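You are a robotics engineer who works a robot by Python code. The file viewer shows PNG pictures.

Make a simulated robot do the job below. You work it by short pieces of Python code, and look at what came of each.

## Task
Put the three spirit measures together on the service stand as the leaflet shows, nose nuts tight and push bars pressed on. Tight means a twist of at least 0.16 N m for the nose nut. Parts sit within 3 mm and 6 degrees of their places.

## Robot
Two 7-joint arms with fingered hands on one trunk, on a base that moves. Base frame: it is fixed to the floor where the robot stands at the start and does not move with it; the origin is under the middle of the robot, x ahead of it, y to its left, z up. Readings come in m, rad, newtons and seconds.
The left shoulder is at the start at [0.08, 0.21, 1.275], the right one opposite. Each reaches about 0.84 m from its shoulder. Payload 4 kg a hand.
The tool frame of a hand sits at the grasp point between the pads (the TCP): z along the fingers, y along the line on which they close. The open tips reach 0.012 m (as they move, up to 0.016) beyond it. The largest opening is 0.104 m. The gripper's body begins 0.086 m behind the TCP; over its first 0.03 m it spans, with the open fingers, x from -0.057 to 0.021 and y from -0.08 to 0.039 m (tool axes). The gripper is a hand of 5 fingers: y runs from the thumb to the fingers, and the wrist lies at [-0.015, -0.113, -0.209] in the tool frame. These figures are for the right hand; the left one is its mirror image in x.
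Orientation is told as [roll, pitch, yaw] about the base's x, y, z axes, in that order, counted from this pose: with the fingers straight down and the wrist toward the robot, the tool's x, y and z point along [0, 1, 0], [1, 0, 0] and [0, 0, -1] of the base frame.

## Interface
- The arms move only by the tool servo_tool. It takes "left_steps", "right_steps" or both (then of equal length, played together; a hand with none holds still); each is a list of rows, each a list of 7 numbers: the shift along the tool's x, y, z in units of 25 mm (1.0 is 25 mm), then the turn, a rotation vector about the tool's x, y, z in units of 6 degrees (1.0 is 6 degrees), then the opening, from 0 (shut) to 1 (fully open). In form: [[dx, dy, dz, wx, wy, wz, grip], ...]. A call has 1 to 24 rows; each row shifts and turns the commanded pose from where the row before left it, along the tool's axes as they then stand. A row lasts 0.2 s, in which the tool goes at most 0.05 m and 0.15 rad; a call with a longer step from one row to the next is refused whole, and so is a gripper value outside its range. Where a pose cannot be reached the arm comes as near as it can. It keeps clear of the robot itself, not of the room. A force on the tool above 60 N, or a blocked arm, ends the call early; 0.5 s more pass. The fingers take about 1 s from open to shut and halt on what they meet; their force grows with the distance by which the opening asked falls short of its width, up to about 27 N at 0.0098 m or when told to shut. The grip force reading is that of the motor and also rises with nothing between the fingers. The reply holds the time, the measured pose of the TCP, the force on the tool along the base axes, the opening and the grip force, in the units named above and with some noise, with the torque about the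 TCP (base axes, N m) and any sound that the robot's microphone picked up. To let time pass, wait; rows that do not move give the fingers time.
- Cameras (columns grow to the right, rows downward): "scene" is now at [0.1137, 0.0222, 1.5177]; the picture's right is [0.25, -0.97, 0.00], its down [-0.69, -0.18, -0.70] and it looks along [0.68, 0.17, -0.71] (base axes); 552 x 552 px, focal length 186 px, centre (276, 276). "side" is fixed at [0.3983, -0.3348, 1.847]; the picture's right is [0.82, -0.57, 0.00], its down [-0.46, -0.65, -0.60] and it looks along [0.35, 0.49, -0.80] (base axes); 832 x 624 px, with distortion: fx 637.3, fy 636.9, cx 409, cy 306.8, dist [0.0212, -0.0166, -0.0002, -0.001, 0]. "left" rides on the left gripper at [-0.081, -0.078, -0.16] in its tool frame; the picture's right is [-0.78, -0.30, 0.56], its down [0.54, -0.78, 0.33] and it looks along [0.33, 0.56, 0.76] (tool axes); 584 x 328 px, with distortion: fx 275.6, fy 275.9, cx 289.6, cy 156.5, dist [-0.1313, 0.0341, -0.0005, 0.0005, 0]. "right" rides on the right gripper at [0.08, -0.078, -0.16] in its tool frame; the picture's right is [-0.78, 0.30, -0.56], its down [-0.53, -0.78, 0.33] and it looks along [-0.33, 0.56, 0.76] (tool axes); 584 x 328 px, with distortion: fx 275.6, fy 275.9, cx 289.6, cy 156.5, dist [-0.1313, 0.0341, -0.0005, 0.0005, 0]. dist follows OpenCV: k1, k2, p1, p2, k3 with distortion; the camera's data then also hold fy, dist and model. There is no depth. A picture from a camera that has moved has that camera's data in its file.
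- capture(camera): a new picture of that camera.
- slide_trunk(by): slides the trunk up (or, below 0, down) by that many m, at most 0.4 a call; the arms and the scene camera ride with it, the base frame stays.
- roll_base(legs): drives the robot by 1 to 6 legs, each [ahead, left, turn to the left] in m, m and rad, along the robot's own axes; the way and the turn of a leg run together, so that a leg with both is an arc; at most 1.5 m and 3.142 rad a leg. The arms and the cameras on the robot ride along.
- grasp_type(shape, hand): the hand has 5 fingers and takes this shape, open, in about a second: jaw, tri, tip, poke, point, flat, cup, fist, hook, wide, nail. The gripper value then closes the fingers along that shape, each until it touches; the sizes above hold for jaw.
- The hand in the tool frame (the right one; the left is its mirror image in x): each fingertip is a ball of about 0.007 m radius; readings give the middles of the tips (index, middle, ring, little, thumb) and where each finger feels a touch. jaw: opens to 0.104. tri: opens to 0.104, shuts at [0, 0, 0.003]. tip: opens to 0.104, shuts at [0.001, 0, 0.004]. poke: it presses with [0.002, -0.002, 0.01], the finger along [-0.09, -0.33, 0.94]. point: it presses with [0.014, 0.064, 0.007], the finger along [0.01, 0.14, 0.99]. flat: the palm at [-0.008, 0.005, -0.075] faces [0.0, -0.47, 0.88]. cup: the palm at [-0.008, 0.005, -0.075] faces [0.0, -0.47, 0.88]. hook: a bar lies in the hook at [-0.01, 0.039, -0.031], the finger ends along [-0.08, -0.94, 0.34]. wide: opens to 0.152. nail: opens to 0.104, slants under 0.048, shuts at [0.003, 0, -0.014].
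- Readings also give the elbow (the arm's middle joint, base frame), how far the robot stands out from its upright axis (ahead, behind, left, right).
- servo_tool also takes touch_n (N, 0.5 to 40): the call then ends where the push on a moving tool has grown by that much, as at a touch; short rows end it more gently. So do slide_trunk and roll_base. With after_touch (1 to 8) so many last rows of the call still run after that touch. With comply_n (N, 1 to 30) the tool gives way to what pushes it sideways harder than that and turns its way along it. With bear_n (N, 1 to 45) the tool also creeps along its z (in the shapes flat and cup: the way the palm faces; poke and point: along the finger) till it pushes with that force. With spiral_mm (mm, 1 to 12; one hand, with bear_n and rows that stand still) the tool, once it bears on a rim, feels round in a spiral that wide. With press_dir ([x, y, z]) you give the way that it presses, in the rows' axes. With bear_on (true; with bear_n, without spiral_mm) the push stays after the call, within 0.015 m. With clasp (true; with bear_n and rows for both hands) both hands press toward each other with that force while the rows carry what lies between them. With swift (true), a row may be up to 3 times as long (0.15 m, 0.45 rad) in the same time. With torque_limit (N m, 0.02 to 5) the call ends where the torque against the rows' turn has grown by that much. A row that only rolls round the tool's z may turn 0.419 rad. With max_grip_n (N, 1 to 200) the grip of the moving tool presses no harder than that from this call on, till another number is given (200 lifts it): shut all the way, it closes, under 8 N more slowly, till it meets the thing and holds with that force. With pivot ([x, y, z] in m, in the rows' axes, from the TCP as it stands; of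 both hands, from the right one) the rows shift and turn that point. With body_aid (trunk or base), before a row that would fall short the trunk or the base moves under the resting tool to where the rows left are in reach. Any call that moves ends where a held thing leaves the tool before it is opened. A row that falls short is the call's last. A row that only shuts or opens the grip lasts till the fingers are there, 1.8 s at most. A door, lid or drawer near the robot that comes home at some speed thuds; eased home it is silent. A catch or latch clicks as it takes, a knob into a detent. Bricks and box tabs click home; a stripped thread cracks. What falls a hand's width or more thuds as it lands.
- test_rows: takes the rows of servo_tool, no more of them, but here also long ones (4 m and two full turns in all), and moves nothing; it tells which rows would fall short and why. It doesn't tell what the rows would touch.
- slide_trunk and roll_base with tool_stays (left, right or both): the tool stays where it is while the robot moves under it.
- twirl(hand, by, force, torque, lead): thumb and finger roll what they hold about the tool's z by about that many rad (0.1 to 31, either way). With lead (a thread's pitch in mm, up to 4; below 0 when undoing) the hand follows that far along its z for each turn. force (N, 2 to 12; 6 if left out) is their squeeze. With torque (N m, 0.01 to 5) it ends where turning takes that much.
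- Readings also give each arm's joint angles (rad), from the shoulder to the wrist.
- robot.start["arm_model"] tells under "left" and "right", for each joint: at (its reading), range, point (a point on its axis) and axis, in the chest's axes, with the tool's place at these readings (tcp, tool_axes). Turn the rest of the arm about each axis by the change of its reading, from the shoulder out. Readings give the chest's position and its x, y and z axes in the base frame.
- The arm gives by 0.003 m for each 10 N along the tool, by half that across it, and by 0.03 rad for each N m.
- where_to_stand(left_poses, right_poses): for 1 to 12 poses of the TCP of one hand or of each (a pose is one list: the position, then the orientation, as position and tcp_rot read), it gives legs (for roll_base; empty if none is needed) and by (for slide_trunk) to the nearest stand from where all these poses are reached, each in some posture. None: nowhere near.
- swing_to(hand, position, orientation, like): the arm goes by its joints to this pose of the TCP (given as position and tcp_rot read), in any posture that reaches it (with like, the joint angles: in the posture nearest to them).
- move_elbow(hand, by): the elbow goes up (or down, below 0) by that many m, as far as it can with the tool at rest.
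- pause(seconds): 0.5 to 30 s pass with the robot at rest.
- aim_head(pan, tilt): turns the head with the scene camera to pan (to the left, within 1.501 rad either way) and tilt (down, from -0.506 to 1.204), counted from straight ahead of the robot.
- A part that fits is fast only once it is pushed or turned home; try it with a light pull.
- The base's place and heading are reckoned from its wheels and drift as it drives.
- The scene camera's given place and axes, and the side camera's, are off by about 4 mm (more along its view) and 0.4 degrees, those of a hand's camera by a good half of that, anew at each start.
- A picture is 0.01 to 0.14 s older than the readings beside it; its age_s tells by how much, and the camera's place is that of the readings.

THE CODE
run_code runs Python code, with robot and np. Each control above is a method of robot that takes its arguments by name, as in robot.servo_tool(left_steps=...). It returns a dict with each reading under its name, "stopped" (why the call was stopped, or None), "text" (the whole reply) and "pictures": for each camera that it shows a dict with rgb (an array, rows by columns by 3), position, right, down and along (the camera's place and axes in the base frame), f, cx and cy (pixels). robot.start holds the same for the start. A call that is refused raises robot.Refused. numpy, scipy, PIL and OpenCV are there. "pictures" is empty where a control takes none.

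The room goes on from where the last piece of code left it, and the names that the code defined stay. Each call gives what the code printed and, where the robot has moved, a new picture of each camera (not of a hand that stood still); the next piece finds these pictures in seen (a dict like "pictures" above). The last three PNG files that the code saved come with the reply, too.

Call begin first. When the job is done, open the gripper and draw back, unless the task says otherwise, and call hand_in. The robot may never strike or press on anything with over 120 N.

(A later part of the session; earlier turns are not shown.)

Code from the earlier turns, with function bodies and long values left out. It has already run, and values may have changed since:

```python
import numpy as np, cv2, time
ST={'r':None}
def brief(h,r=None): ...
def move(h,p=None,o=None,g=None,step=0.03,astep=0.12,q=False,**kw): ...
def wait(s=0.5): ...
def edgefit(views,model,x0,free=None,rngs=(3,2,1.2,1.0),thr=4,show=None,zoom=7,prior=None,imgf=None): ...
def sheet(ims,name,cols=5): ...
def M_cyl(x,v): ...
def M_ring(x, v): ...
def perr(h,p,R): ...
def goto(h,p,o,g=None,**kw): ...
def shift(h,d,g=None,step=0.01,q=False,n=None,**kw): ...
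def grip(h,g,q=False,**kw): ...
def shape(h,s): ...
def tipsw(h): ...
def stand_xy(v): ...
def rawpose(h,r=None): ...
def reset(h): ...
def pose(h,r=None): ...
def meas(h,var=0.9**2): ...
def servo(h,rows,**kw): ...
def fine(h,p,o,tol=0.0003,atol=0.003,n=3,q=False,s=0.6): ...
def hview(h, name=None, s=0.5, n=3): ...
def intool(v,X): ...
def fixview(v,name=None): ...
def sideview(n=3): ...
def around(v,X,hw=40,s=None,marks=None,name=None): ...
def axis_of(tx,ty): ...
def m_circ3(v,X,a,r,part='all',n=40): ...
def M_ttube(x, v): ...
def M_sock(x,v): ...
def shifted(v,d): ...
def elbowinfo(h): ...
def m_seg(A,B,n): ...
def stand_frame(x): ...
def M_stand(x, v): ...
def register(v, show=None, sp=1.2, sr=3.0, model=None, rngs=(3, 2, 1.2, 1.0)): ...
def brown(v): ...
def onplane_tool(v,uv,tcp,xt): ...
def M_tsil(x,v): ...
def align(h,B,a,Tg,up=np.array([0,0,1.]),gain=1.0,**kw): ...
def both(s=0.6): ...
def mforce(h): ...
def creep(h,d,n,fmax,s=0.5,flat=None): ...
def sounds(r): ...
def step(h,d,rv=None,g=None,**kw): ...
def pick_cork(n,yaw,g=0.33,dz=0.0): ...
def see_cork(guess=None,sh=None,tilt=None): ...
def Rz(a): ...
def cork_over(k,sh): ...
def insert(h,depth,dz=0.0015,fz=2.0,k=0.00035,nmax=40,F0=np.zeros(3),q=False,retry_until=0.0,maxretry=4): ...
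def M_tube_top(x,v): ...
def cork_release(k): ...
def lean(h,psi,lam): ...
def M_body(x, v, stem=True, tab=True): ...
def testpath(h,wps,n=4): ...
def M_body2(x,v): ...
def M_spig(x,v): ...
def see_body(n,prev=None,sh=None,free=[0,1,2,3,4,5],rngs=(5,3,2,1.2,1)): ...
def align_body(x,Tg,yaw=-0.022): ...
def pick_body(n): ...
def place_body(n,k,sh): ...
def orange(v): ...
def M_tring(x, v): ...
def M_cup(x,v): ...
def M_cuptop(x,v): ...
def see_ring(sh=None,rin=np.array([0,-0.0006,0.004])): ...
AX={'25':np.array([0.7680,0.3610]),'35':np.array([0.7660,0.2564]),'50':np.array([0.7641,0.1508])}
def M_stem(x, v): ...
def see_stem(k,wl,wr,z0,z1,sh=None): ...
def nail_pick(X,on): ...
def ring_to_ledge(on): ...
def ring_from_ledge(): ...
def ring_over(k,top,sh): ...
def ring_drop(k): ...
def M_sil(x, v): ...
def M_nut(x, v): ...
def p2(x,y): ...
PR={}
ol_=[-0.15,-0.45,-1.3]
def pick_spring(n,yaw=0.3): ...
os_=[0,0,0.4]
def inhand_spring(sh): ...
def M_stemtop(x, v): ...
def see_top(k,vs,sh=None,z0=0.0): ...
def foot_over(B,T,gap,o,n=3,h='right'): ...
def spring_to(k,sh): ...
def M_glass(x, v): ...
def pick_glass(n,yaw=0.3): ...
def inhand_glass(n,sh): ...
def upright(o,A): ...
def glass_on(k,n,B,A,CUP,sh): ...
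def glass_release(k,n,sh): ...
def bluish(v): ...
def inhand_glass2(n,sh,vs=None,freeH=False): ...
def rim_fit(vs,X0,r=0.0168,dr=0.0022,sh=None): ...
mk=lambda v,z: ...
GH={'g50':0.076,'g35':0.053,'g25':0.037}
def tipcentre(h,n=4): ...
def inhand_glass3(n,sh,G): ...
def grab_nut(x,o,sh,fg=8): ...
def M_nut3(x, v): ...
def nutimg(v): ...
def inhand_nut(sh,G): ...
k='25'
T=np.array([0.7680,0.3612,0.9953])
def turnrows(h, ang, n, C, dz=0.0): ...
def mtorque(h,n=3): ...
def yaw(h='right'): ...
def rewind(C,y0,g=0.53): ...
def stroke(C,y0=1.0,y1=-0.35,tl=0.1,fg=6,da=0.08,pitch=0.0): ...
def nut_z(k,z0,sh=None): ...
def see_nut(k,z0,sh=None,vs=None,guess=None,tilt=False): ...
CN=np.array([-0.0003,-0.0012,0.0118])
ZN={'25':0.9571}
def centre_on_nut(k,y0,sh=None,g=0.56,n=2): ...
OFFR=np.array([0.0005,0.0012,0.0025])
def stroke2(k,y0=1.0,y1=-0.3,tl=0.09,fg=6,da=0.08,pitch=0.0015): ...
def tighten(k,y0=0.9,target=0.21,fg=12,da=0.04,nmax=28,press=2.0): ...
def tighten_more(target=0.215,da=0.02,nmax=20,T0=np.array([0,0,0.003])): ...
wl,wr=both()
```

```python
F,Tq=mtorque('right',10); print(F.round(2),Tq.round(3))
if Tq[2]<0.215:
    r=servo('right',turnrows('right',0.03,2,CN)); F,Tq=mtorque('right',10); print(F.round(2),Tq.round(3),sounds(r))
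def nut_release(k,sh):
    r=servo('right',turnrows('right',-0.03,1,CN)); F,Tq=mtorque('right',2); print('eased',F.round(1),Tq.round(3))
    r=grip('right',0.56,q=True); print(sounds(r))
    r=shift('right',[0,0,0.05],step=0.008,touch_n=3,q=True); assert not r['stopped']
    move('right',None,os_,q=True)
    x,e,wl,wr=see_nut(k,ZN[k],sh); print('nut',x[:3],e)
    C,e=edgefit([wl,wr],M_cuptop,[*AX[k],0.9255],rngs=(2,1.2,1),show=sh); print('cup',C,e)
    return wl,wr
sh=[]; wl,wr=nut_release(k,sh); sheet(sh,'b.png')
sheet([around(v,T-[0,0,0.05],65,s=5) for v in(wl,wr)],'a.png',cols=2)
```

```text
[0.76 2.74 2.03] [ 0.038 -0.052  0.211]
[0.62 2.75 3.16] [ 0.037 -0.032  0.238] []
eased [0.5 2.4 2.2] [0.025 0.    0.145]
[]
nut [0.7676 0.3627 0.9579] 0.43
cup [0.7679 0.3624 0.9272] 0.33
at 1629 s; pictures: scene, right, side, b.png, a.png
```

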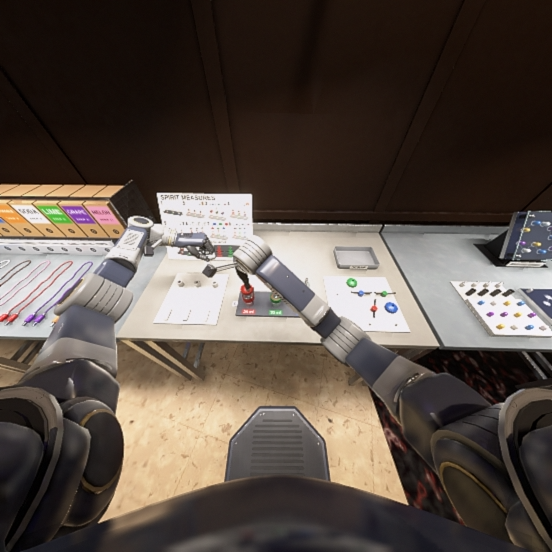

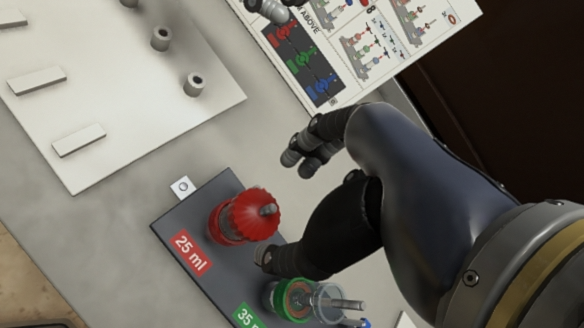

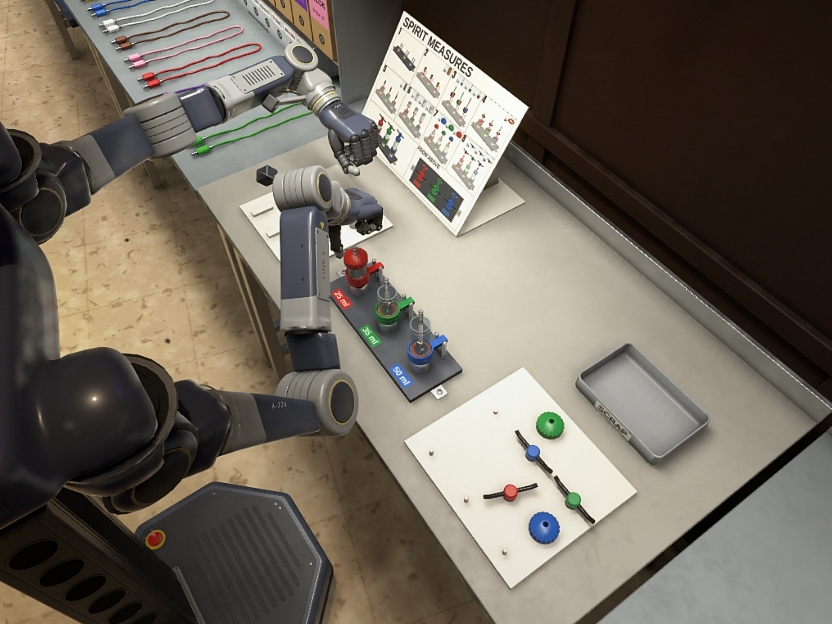

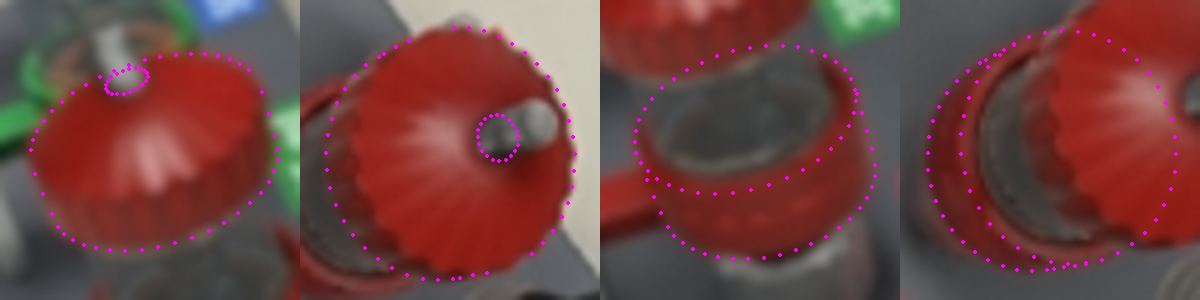

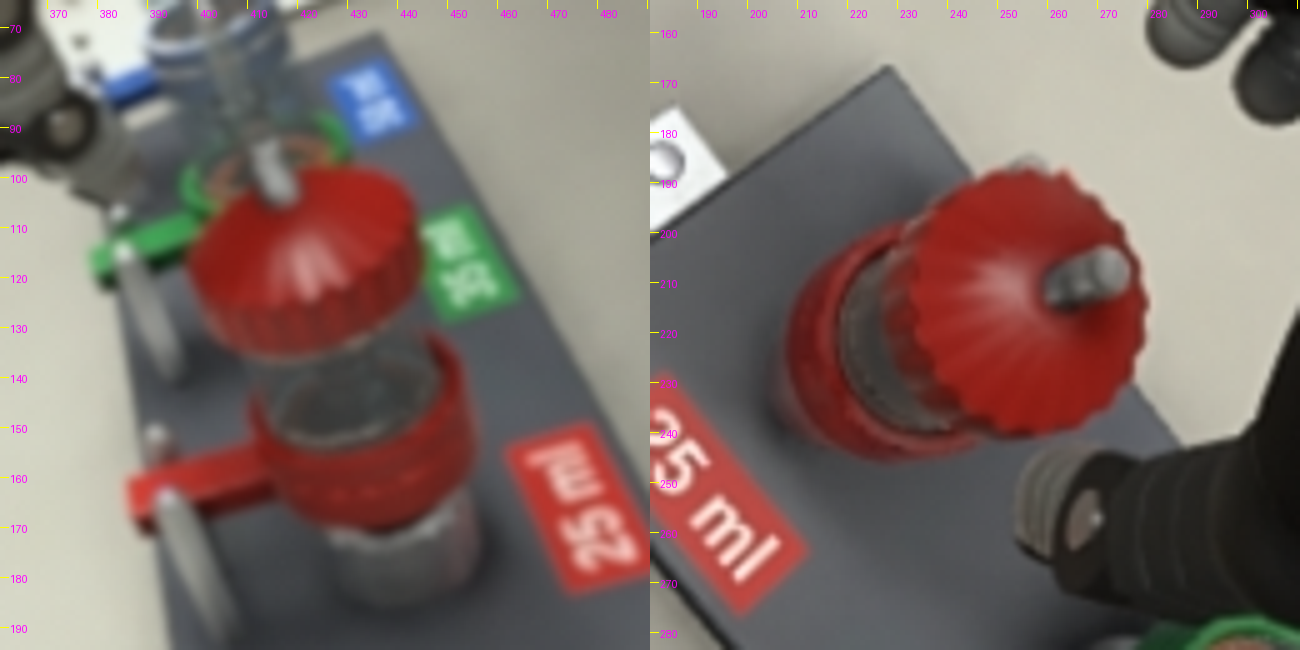

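```python
def fetch_nut(n,yw,sh):
    X=PR[n]; o=[0,0,yw]
    r=move('right',[X[0],X[1],1.0],o,g=0.56,q=True,step=0.02); assert not r['stopped']
    goto('right',[X[0],X[1],0.92],o,step=0.015)
    v=hview('right')
    x,e=edgefit([v],M_nut,[*X[:2],0.892,0.8685,0.0225,0.8817,0.004],free=[0,1],show=sh,rngs=(5,3,2,1.2)); print((x[:2]-X[:2])*1000,e)
    assert np.linalg.norm(x[:2]-X[:2])<0.005
    return x,o
r=move('right',[0.768,0.361,1.075],os_,q=True,step=0.012); assert not r['stopped']
r=move('right',[0.83,0.02,1.075],os_,q=True,step=0.025); assert not r['stopped']
r=move('left',[0.865,0.39,1.035],ol_,q=True,step=0.02); print(r['stopped'])
testpath('right',[([0.8705,-0.074,1.0],[0,0,0.9]),([0.8705,-0.074,0.88],[0,0,0.9])])
sh=[]; x,o=fetch_nut('ng',0.9,sh); sheet(sh,'a.png')
```

```text
None
every row is in reach
fine right 2 err mm [0.16 0.19 0.12] mrad [-0.4  0.3  0.2] raw [0.7 0.8 0.5] F [0.2, -0.8, -0.4]
[1.8579 1.1481] 0.27
at 1642 s; pictures: scene, right, left, side, a.png
```

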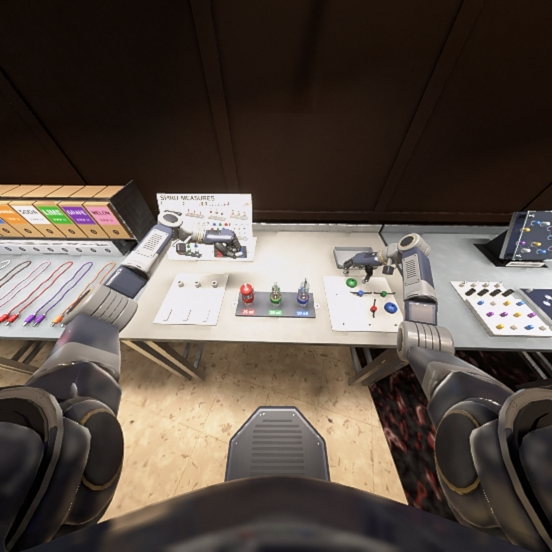

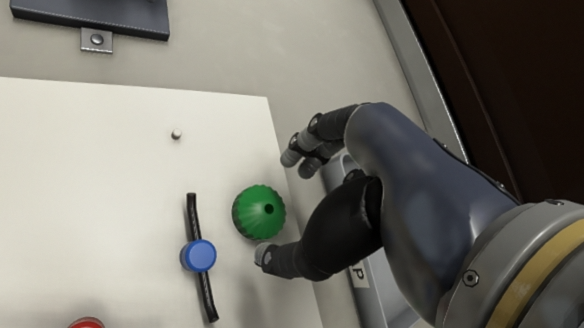

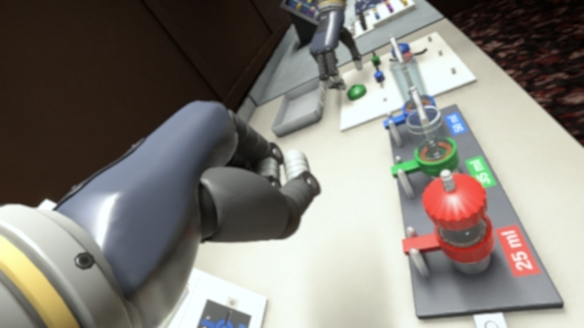

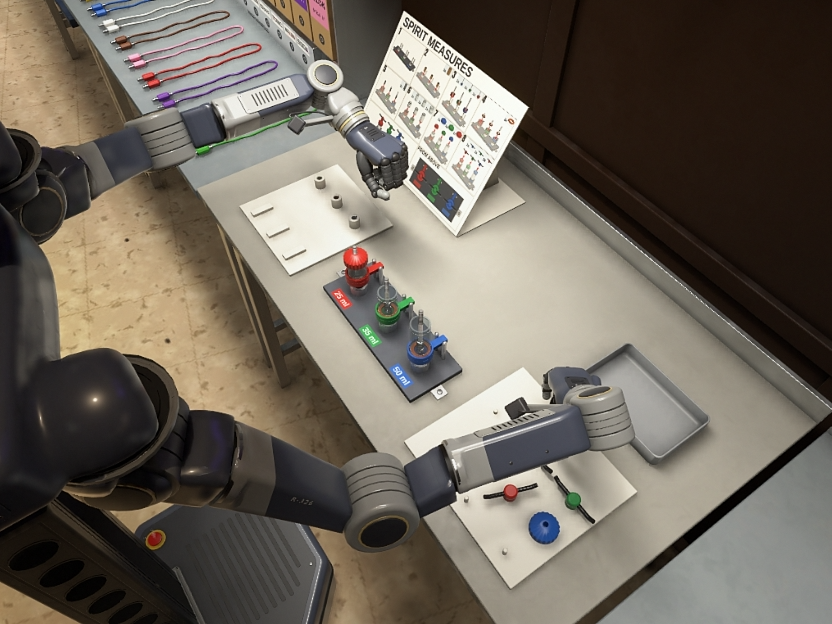

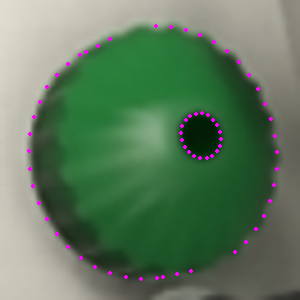

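```python
sh=[]; grab_nut(x,o,sh); G=tipcentre('right')
k='35'
r=move('right',[0.86,-0.06,1.0],o,q=True,step=0.02); assert not r['stopped']
r=move('right',[0.84,0.03,1.075],os_,q=True,step=0.02); assert not r['stopped']
r=move('right',[0.845,AX[k][1]-0.02,1.075],os_,q=True,step=0.02); assert not r['stopped']
r=move('right',[0.84,AX[k][1]-0.01,1.015],os_,q=True,step=0.015,touch_n=4); assert not r['stopped']
sheet(sh,'b.png')
sh=[]; B,A,wl,wr=inhand_nut(sh,G); T=see_top(k,[wl,wr],sh,z0=0.05)
sheet(sh,'a.png'); brief('right')
```

```text
in tool [-0.2103 -0.2738  7.3974] 0.31
0 raw [ 0.8724 -0.0746  0.8827] F [ 0.04  0.06 -0.29] T [0.0, 0.01, -0.01] w 0.0587 [] 
1 raw [ 0.8713 -0.0733  0.8824] F [0.   0.21 0.1 ] T [0.02, -0.01, -0.03] w 0.0587 [] 
2 raw [ 0.8721 -0.0729  0.8826] F [-0.34 -0.15 -0.03] T [0.02, 0.0, 0.0] w 0.0587 [] 
3 raw [ 0.8733 -0.0723  0.88  ] F [-0.06  0.35 -0.31] T [0.01, -0.03, 0.01] w 0.0587 [] 
right t 1649.1 p [0.8732, -0.0724, 0.88] rot [-0.002, -0.002, 0.898] F [-0.3, 0.5, 0.4] T [0.01, -0.01, -0.01] w 0.0392 gf 8.5 stop None
    right joints allow a turn about the tool's z of: [2.793, -0.349] | right_mean force: [-0.09, -0.01, 0.01] | right_touch: [[0.0079, 0.02, 0.0042], [-0.0063, 0.021, 0.0039], -, -, [-0.0001, -0.0236, 0.0019]]
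   tips [[8.9, 25.8, 3.4], [-8.9, 25.4, 3.9], [-24.8, -6.7, -56.7], [-35.9, -7.6, -64.2], [0.1, -29.3, 3.4]]
[-0.04 -0.11 -0.45] 0.0378
[ 0.11  0.32 -0.09] 0.0378
tips [[10.6, 23.7, 4.0], [-9.2, 23.7, 4.5], [0.1, -29.3, 3.4]] centre [ 0.7 -1.9 27.4]
nut bottom in tool [ 0.9032 -1.9875 12.8042] axis [-0.0164  0.0053 -0.9999] hole top [  0.5186  -1.864  -10.6923] 0.41
stem top [0.7675 0.2561 1.0104] base [0.767  0.2564] 0.4
right t 1665.7 p [0.8405, 0.2446, 1.0146] rot [-0.002, -0.001, 0.403] F [-0.2, -0.9, -0.3] T [0.01, 0.0, 0.0] w 0.0362 gf 8.1 stop None
    right_mean force: [0.43, 0.22, -0.51] | right_touch: [[0.0079, 0.0198, 0.0038], [-0.0054, 0.0204, 0.0038], -, -, [0.0012, -0.0244, 0.0026]]
at 1666 s; pictures: scene, right, side, b.png, a.png
```

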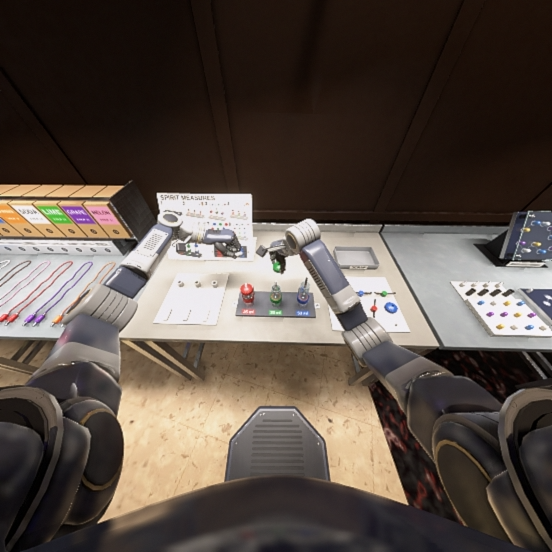

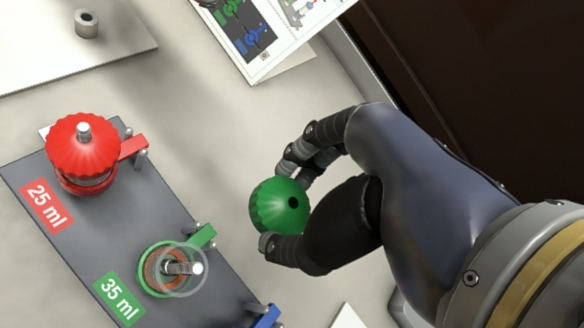

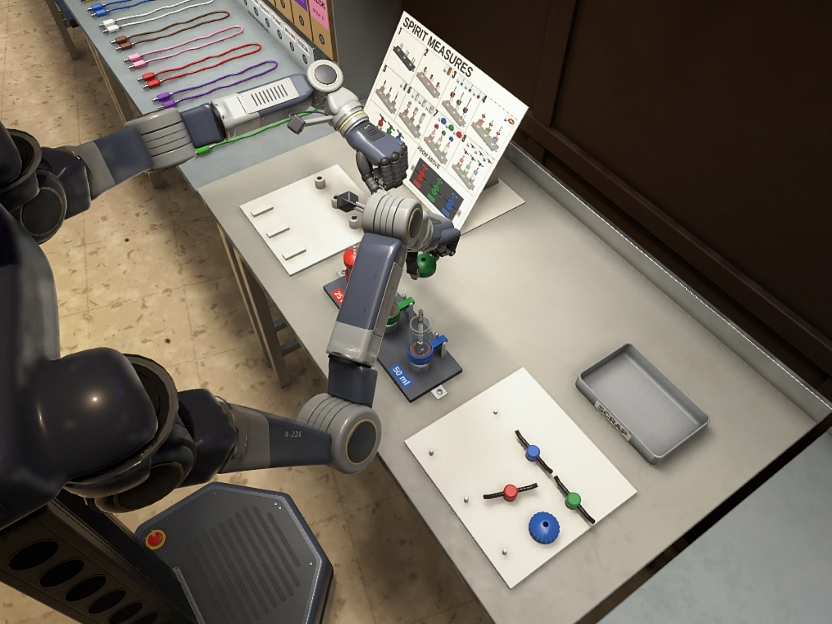

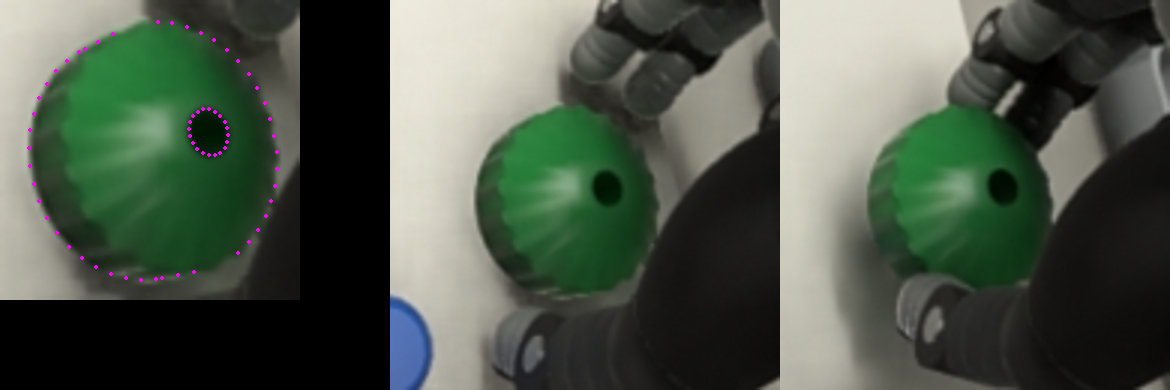

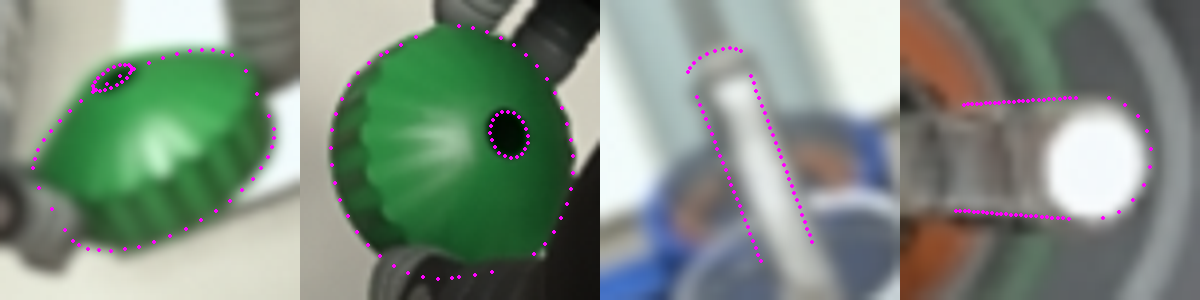

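```python
def nut_on(k,B,T,sh):
    p=pose('right')[0]
    r=move('right',[p[0],p[1],T[2]+0.036],os_,q=True,step=0.015)
    r=move('right',[T[0],T[1],T[2]+0.036],os_,q=True,step=0.015); assert not r['stopped']
    w=foot_over(B,T,0.003,os_)
    res=insert('right',0.030,dz=0.0015,fz=1.8,F0=np.array([0,0,-0.3]),q=True); print(res)
    if res[0]=='depth':
        res=insert('right',0.016,dz=0.001,fz=1.8,F0=np.array([0,0,-0.3]),q=True); print(res)
    wl,wr=both(); p,R=wr['tcp']; b=p+R@B; print('nut bottom',b,mforce('right'))
    sh+=[around(v,T-[0,0,0.02],40,s=6) for v in(wl,wr)]
    return b
def nut_start(B):
    for i in range(5):
        r=servo('right',turnrows('right',0.16,2,B),torque_limit=0.15); F,Tq=mtorque('right',2); print(i,rawpose('right')[0],r['right_tcp_rot'][2],F.round(2),Tq.round(3),r['stopped'],sounds(r))
        if r['stopped']: break
        if F[2]<2: step('right',[0,0,-0.0005])
sh=[]; b=nut_on(k,B,T,sh)
if abs(b[2]-(0.9215+GH['g35']))<0.003: nut_start(B)
wl,wr=both(); sh+=[around(v,T-[0,0,0.02],40,s=6) for v in(wl,wr)]
sheet(sh,'a.png',cols=2)
```

```text
off [-0.2  0.2 -1.4] (array([ 0.3, -0.3, -0.7, -1. , -0.8, -1. ]), 0.2)
  off [0.4 0.4 0.1] (array([-0.1, -0.6, -0.7, -0.8, -0.7, -0.8]), 0.21)
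  off [0.4 0.5 0.1] (array([-0.4, -1. , -0.8, -0.7, -0.4, -0.8]), 0.23)
('depth', 0.03)
('force', 0.010000000000000002)
nut bottom [0.7682 0.2561 0.9744] [-0.25  0.19  2.89]
0 [0.7712 0.2564 0.9876] 0.24 [-0.39  0.1   3.11] [-0.005  0.04   0.015] None []
1 [0.7706 0.2555 0.9874] 0.08 [-0.38  0.18  2.76] [0.03  0.02  0.035] None []
2 [0.7706 0.2549 0.9875] -0.084 [-0.32  0.37  2.09] [0.    0.015 0.025] None []
3 [0.7705 0.2559 0.9883] -0.24 [-0.39  0.72  1.84] [0.025 0.05  0.035] None []
4 [0.7709 0.2551 0.9878] -0.397 [-0.26  0.37  4.4 ] [0.01  0.015 0.04 ] None []
at 1714 s; pictures: scene, right, side, a.png
```

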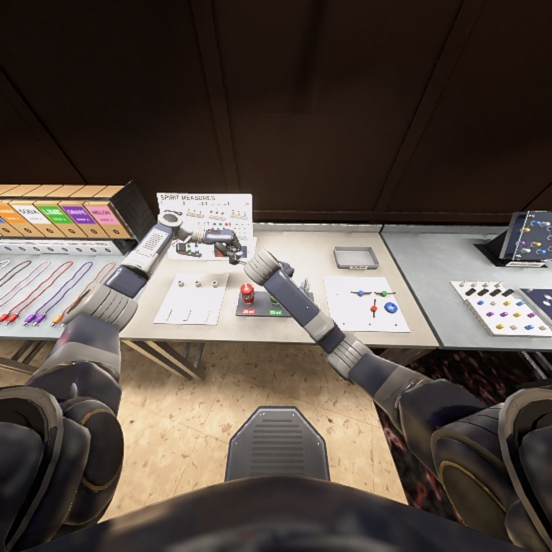

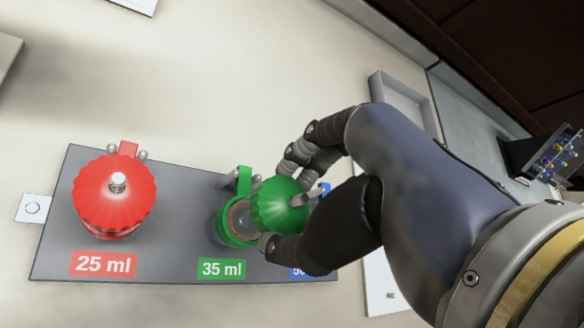

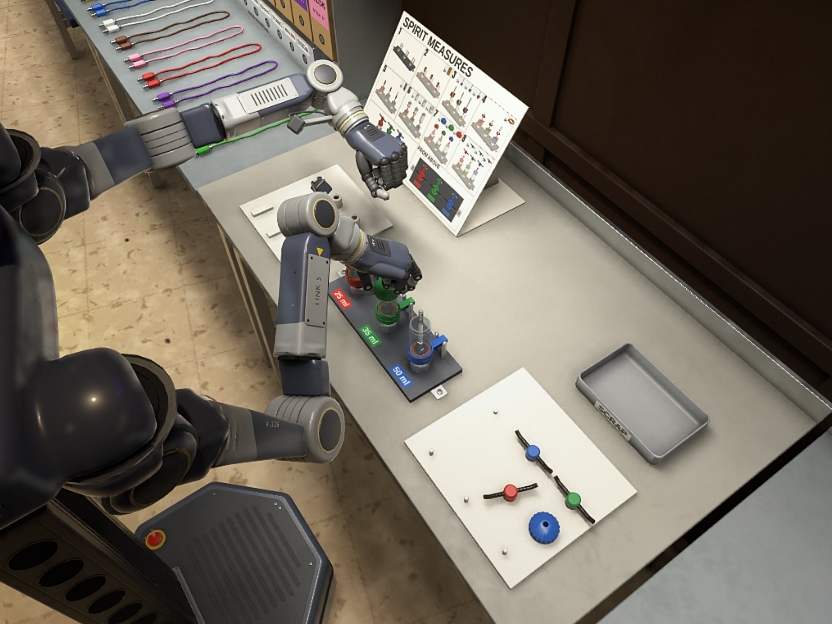

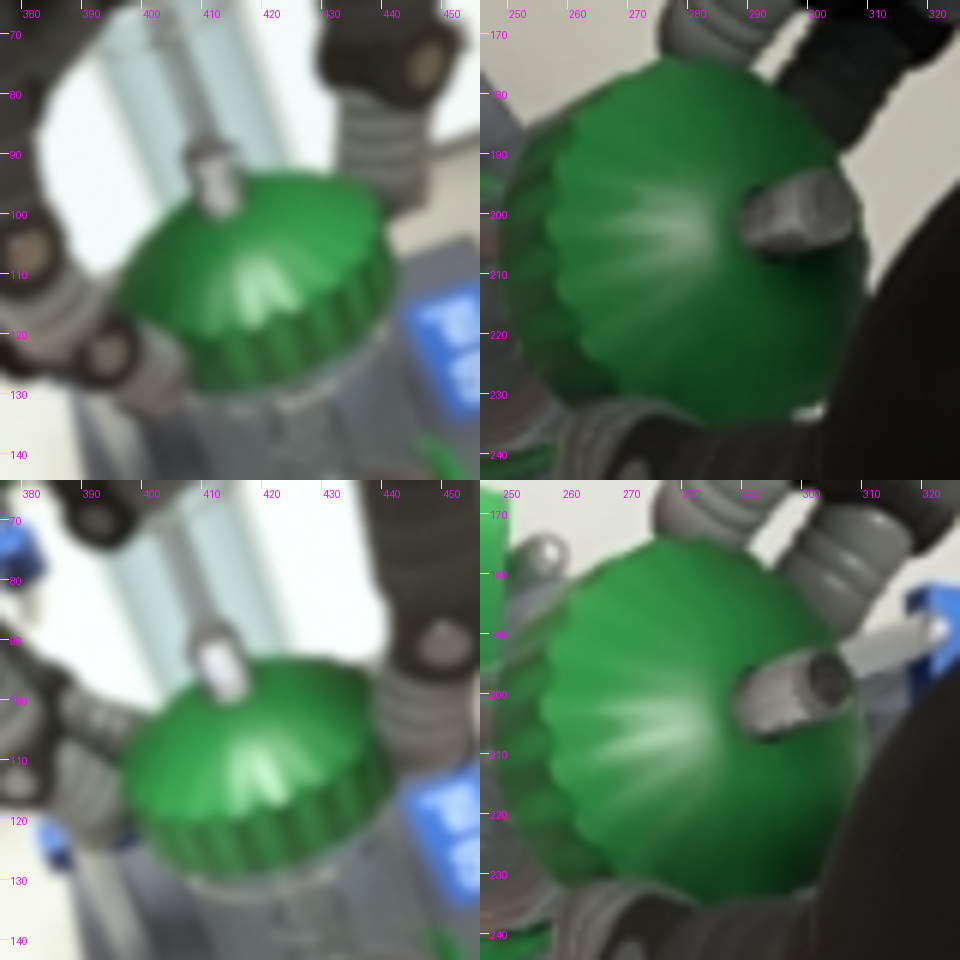

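```python
ZN['35']=0.9745; OFFR[:]=[0.0012,0.0,0.001]
step('right',[0,0,0.0008])
for ang in(-1.4,): print(robot.test_rows(right_steps=turnrows('right',ang,12,CN))['text'][:60])
for i in range(9):
    st,F,Tq=stroke2(k,pitch=0.0012)
    if st or abs(Tq[2])>0.07 or np.linalg.norm(F)>5: break
wl,wr=both(); sheet([around(v,T-[0,0,0.055],60,s=5) for v in(wl,wr)],'a.png',cols=2)
```

```text
every row is in reach
right fingertips at the last pose, as 
nut [0.7668 0.2567 0.9755] t [-0.1 -1.4 11.4] e 0.31 grip F [-0.2  0.1  0.1] | end yaw -0.30 p [0.7688 0.2564 0.9873] F [ 0.1  0.3 -0.2] T [-0.03   0.015  0.035] None []
nut [0.7661 0.2572 0.9752] t [ 0.  -1.7 11.5] e 0.37 grip F [0.2 0.3 0.4] | end yaw -0.30 p [0.7669 0.2578 0.987 ] F [ 0.4 -0.   0.1] T [-0.03   0.02   0.005] None []
nut [0.7656 0.2573 0.9752] t [ 0.5 -0.9 11.2] e 0.37 grip F [-0.  -0.1  0.3] | end yaw -0.30 p [0.7666 0.2572 0.9877] F [0.3 0.5 1.6] T [ 0.    -0.025  0.03 ] None []
nut [0.7656 0.2571 0.9749] t [ 0.2 -1.1 11.4] e 0.36 grip F [-0.1  0.1  0.2] | end yaw -0.30 p [0.7672 0.2574 0.9862] F [ 0.1  0.1 -0.2] T [ 0.    -0.025  0.015] None []
nut [0.7658 0.2571 0.9746] t [-1.2 -0.6 11.8] e 0.31 grip F [-0.2  0.2 -0.1] | end yaw -0.30 p [0.7669 0.2582 0.9869] F [0.5 0.1 1.6] T [-0.01  -0.015  0.02 ] None []
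nut [0.7654 0.2571 0.9744] t [-0.6 -1.6 10.7] e 0.38 grip F [0.  0.2 0.5] | end yaw -0.30 p [0.7664 0.2568 0.9866] F [ 0.3  0.2 -0.1] T [0.02 0.   0.02] None []
nut [0.7654 0.2574 0.9742] t [-0.6 -1.2 12.3] e 0.38 grip F [0.1 0.4 0.7] | end yaw -0.30 p [0.767  0.2564 0.9863] F [0.4 0.3 1.8] T [-0.01  -0.03   0.045] None []
nut [0.7653 0.2572 0.974 ] t [-0.1 -1.9 12.3] e 0.37 grip F [ 0.1 -0.   0.1] | end yaw -0.30 p [0.7674 0.257  0.9866] F [-0.1  0.2 -0.1] T [-0.02   0.005  0.03 ] None []
nut [0.7656 0.2576 0.9738] t [-0.3 -1.2 12. ] e 0.40 grip F [-0.2 -0.   0. ] | end yaw -0.30 p [0.7658 0.2577 0.9871] F [ 0.3  0.2 -0.2] T [-0.015 -0.025  0.04 ] None []
at 1840 s; pictures: scene, right, side, a.png
```

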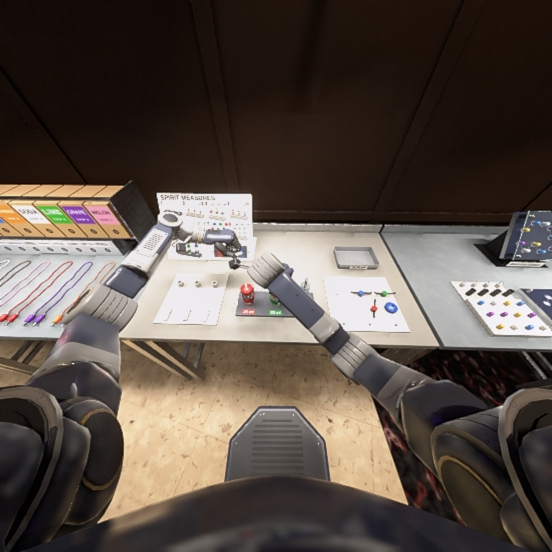

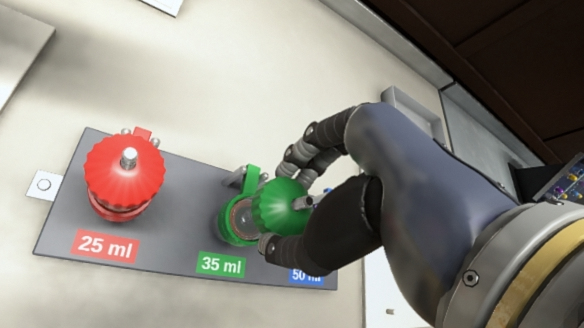

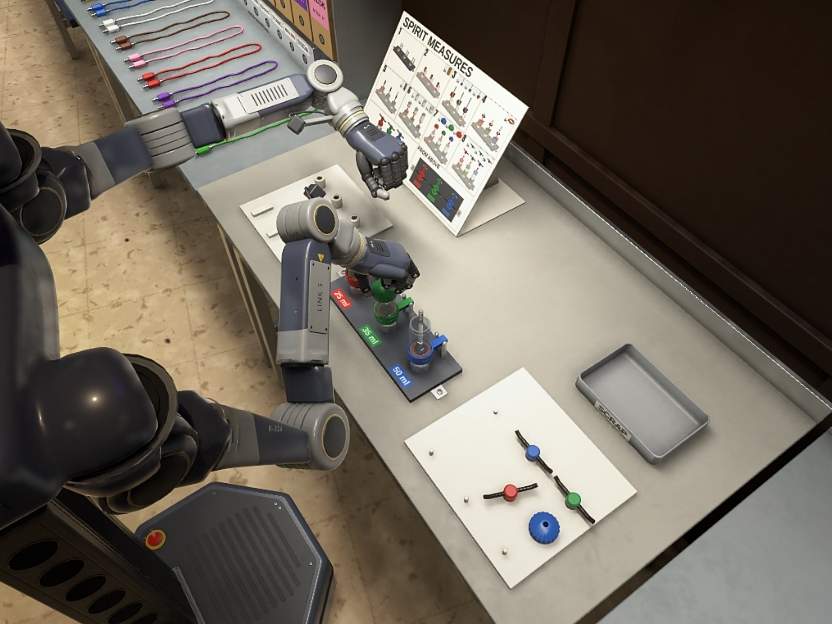

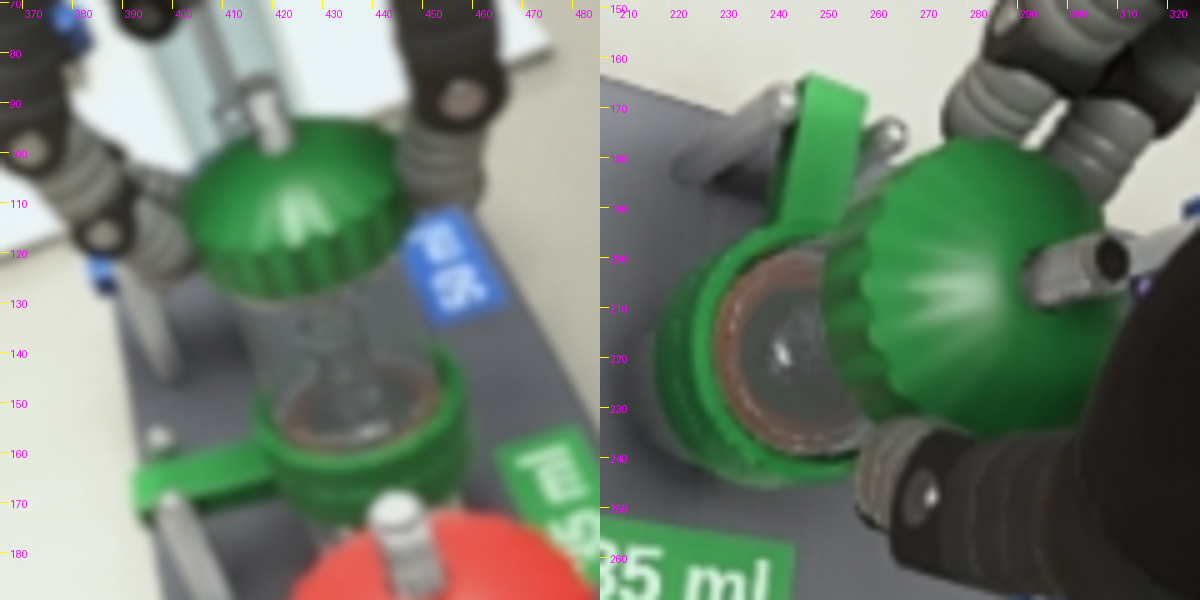

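```python
for i in range(8):
    st,F,Tq=stroke2(k,pitch=0.001)
    if st or abs(Tq[2])>0.07 or np.linalg.norm(F)>5: break
wl,wr=both(); sheet([around(v,T-[0,0,0.055],60,s=5) for v in(wl,wr)],'a.png',cols=2)
```

```text
nut [0.7655 0.2576 0.9735] t [-0.6 -0.6 11.6] e 0.36 grip F [ 0.2 -0.2  1. ] | end yaw -0.30 p [0.7652 0.2571 0.9851] F [ 0.7  0.2 -0.2] T [ 0.005 -0.03   0.02 ] None []
nut [0.7649 0.2573 0.9732] t [-0.4 -1.  10.9] e 0.35 grip F [0.3 0.2 0.4] | end yaw -0.30 p [0.7677 0.2568 0.9851] F [-0.   0.4  0.2] T [ 0.015 -0.005  0.035] None []
nut [0.7652 0.2575 0.9729] t [-0.9 -1.3 12.2] e 0.32 grip F [-0.   0.1  1. ] | end yaw -0.30 p [0.7668 0.2561 0.9853] F [0.1 0.4 1.2] T [ 0.    -0.005  0.03 ] None []
nut [0.7654 0.2576 0.9726] t [-0.8 -1.2 11.9] e 0.37 grip F [ 0.1 -0.1  1.2] | end yaw -0.30 p [0.7666 0.2584 0.9842] F [ 0.7 -0.1  1.3] T [-0.03 -0.03 -0.02] None []
nut [0.7654 0.2575 0.972 ] t [-0.8 -1.3 11.7] e 0.32 grip F [-0.2 -0.7  0.1] | end yaw -0.28 p [0.7656 0.2567 0.9832] F [-0.3  0.8 -0.1] T [-0.005 -0.04   0.105] stopped in row 17 (right hand): the torque grew by the amount asked; the commanded pose is now the measured one []
at 1909 s; pictures: scene, side, a.png
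```

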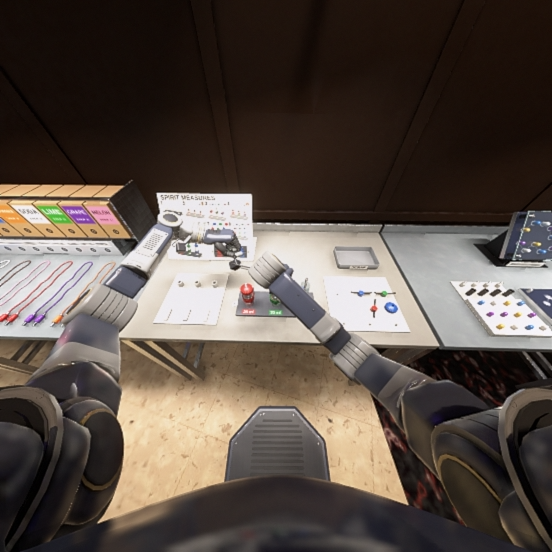

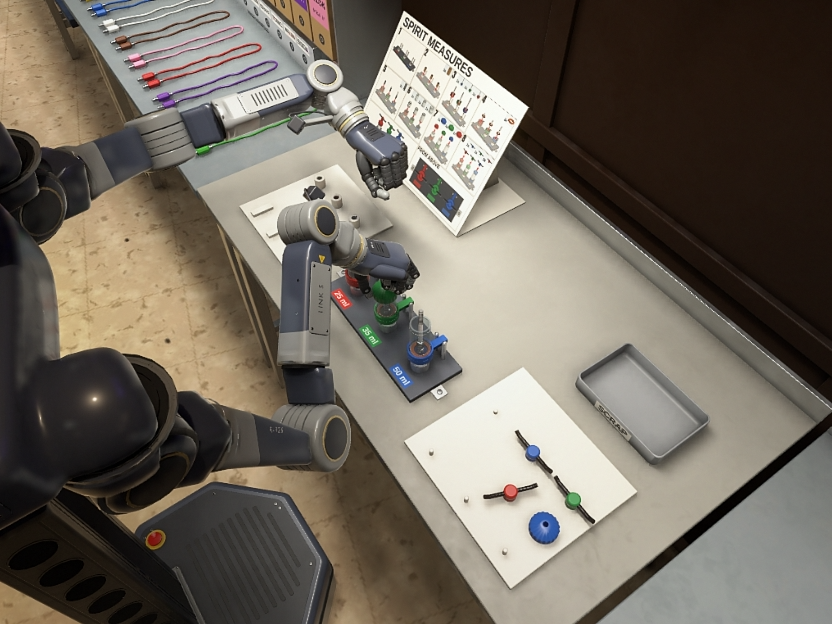

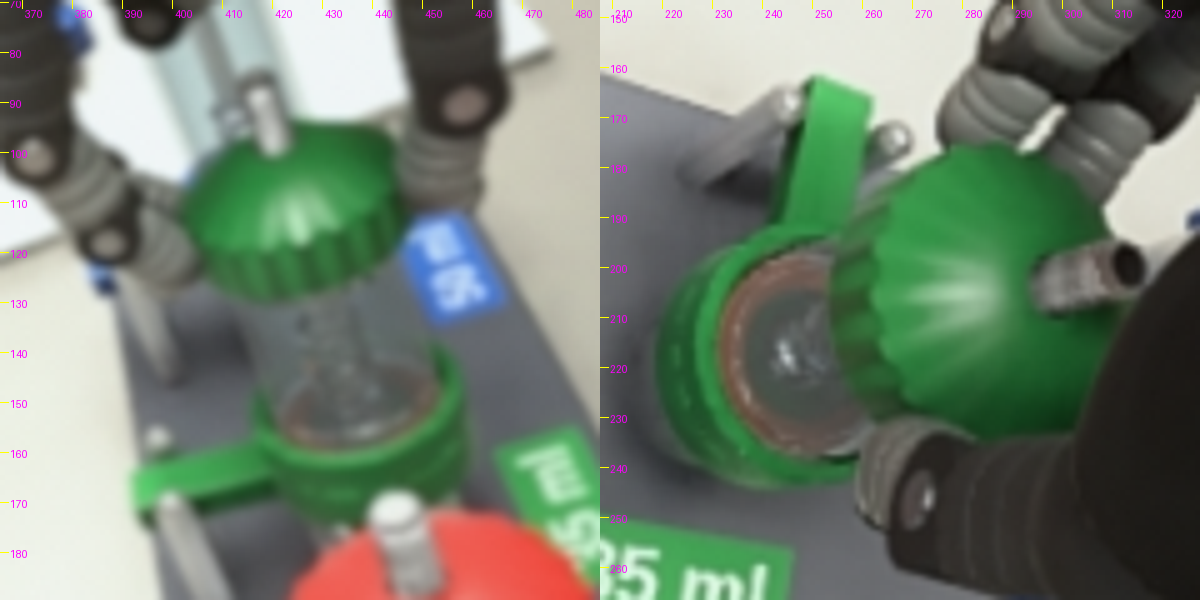

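```python
def tighten_full(k):
    tq=tighten(k,target=0.13,nmax=15)
    tq=tighten_more(target=0.2,da=0.03,nmax=14)
    for i in range(5):
        F,Tq=mtorque('right',10); print('mean',F.round(2),Tq.round(3),ST['r']['right_tcp_rot'][2])
        if Tq[2]>=0.222: break
        r=servo('right',turnrows('right',0.03,2,CN)); print(sounds(r))
    return Tq[2]
TQ={'25':0.238}
TQ[k]=tighten_full(k)
if TQ[k]>0.21:
    sh=[]; wl,wr=nut_release(k,sh); sheet(sh,'b.png')
    sheet([around(v,T-[0,0,0.055],70,s=5) for v in(wl,wr)],'a.png',cols=2)
```

```text
nut [0.7653 0.2573 0.9719] [-0.8 -1.6 10.9] 0.36
free [0.02 0.05 0.01] [ 0.002  0.    -0.01 ]
0 yaw 0.861 F [-0.2  1.   2. ] T [ 0.014 -0.017  0.09 ] w 0.0356  
1 yaw 0.821 F [0.2 1.5 1.7] T [ 0.018 -0.01   0.16 ] w 0.0352  
0 yaw 0.795 F [0.4 1.6 1.7] T [ 0.032 -0.01   0.147] w 0.0351  
1 yaw 0.766 F [0.7 1.7 1.9] T [ 0.03  -0.038  0.167] w 0.0351  
2 yaw 0.736 F [1.2 1.9 2.1] T [ 0.035 -0.035  0.187] w 0.0347  
3 yaw 0.707 F [0.6 1.9 1.6] T [ 0.042 -0.042  0.19 ] w 0.0347  
4 yaw 0.679 F [0.6 1.9 1.6] T [ 0.017 -0.04   0.2  ] w 0.035  
5 yaw 0.652 F [0.3 2.1 1.8] T [ 0.022 -0.038  0.22 ] w 0.035  
mean [0.65 1.94 1.77] [ 0.026 -0.018  0.216] 0.652
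[]
mean [0.36 2.22 1.92] [ 0.021 -0.027  0.263] 0.618
eased [0.3 1.8 1.6] [-0.005  0.015  0.185]
[]
nut [0.7657 0.2582 0.9727] 0.41
cup [0.7656 0.2582 0.9275] 0.28
at 1961 s; pictures: scene, right, side, b.png, a.png
```

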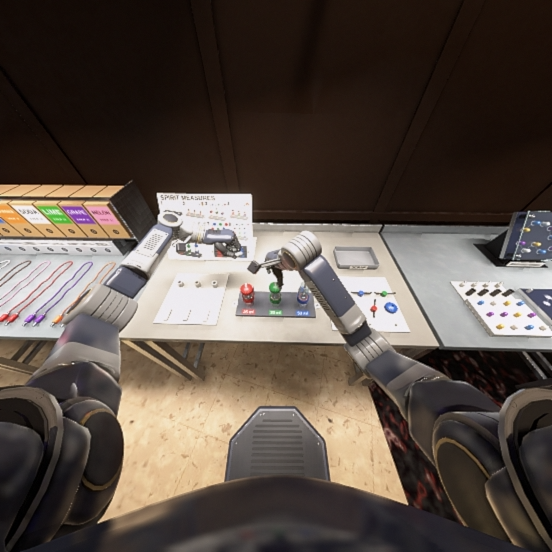

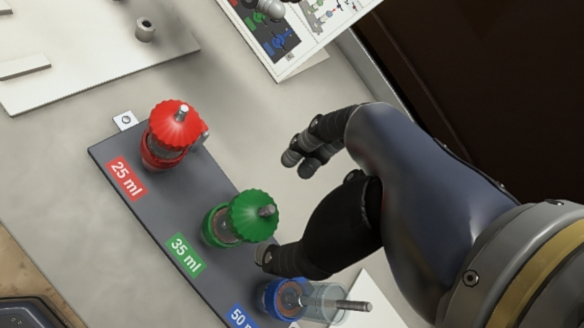

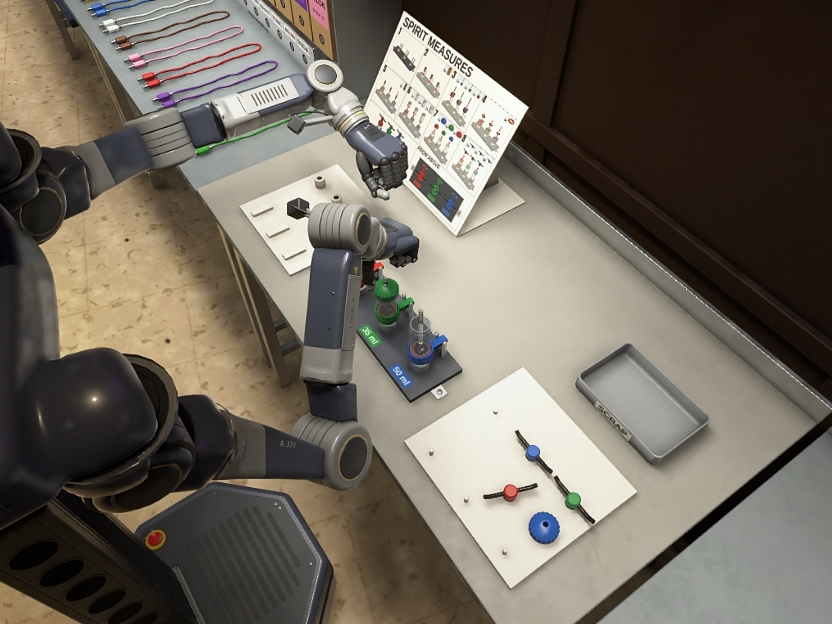

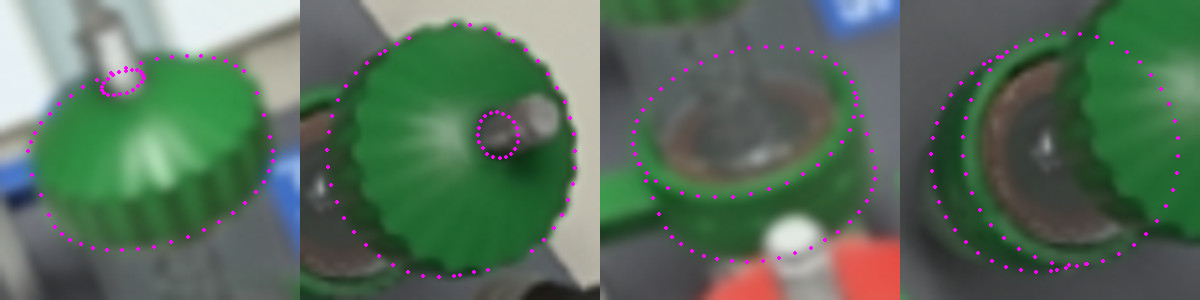

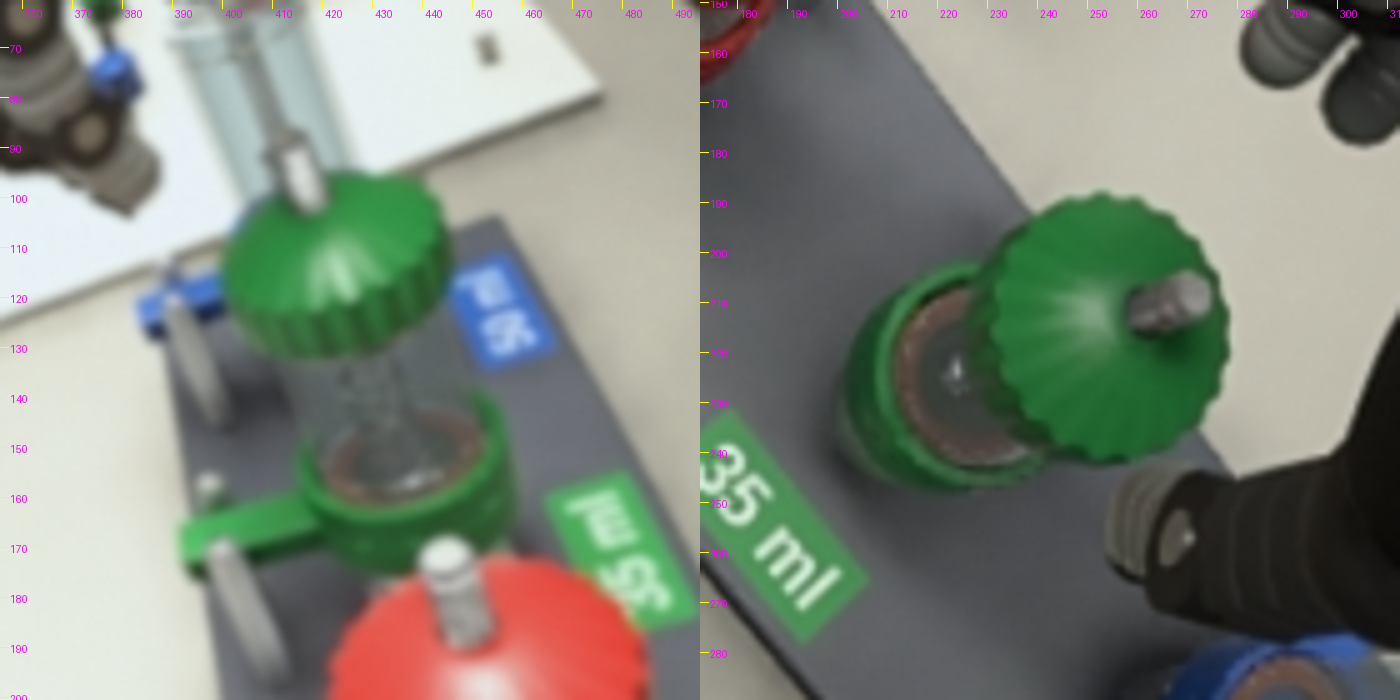

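```python
r=move('right',[0.766,0.256,1.08],os_,q=True,step=0.012); assert not r['stopped']
r=move('right',[0.78,-0.02,1.08],os_,q=True,step=0.025); assert not r['stopped']
r=move('left',[0.865,0.285,1.05],ol_,q=True,step=0.02); print(r['stopped'])
testpath('right',[([0.7465,-0.194,1.0],[0,0,-0.6]),([0.7465,-0.194,0.88],[0,0,-0.6])])
sh=[]; x,o=fetch_nut('nb',-0.6,sh); sheet(sh,'a.png')
```

```text
None
every row is in reach
fine right 2 err mm [-0.1  -0.23 -0.15] mrad [-0.1 -0.6 -0.7] raw [-0.4 -0.9 -0.6] F [0.0, -0.4, 0.7]
[ 1.3536 -0.3071] 0.3
at 1973 s; pictures: scene, right, left, side, a.png
```

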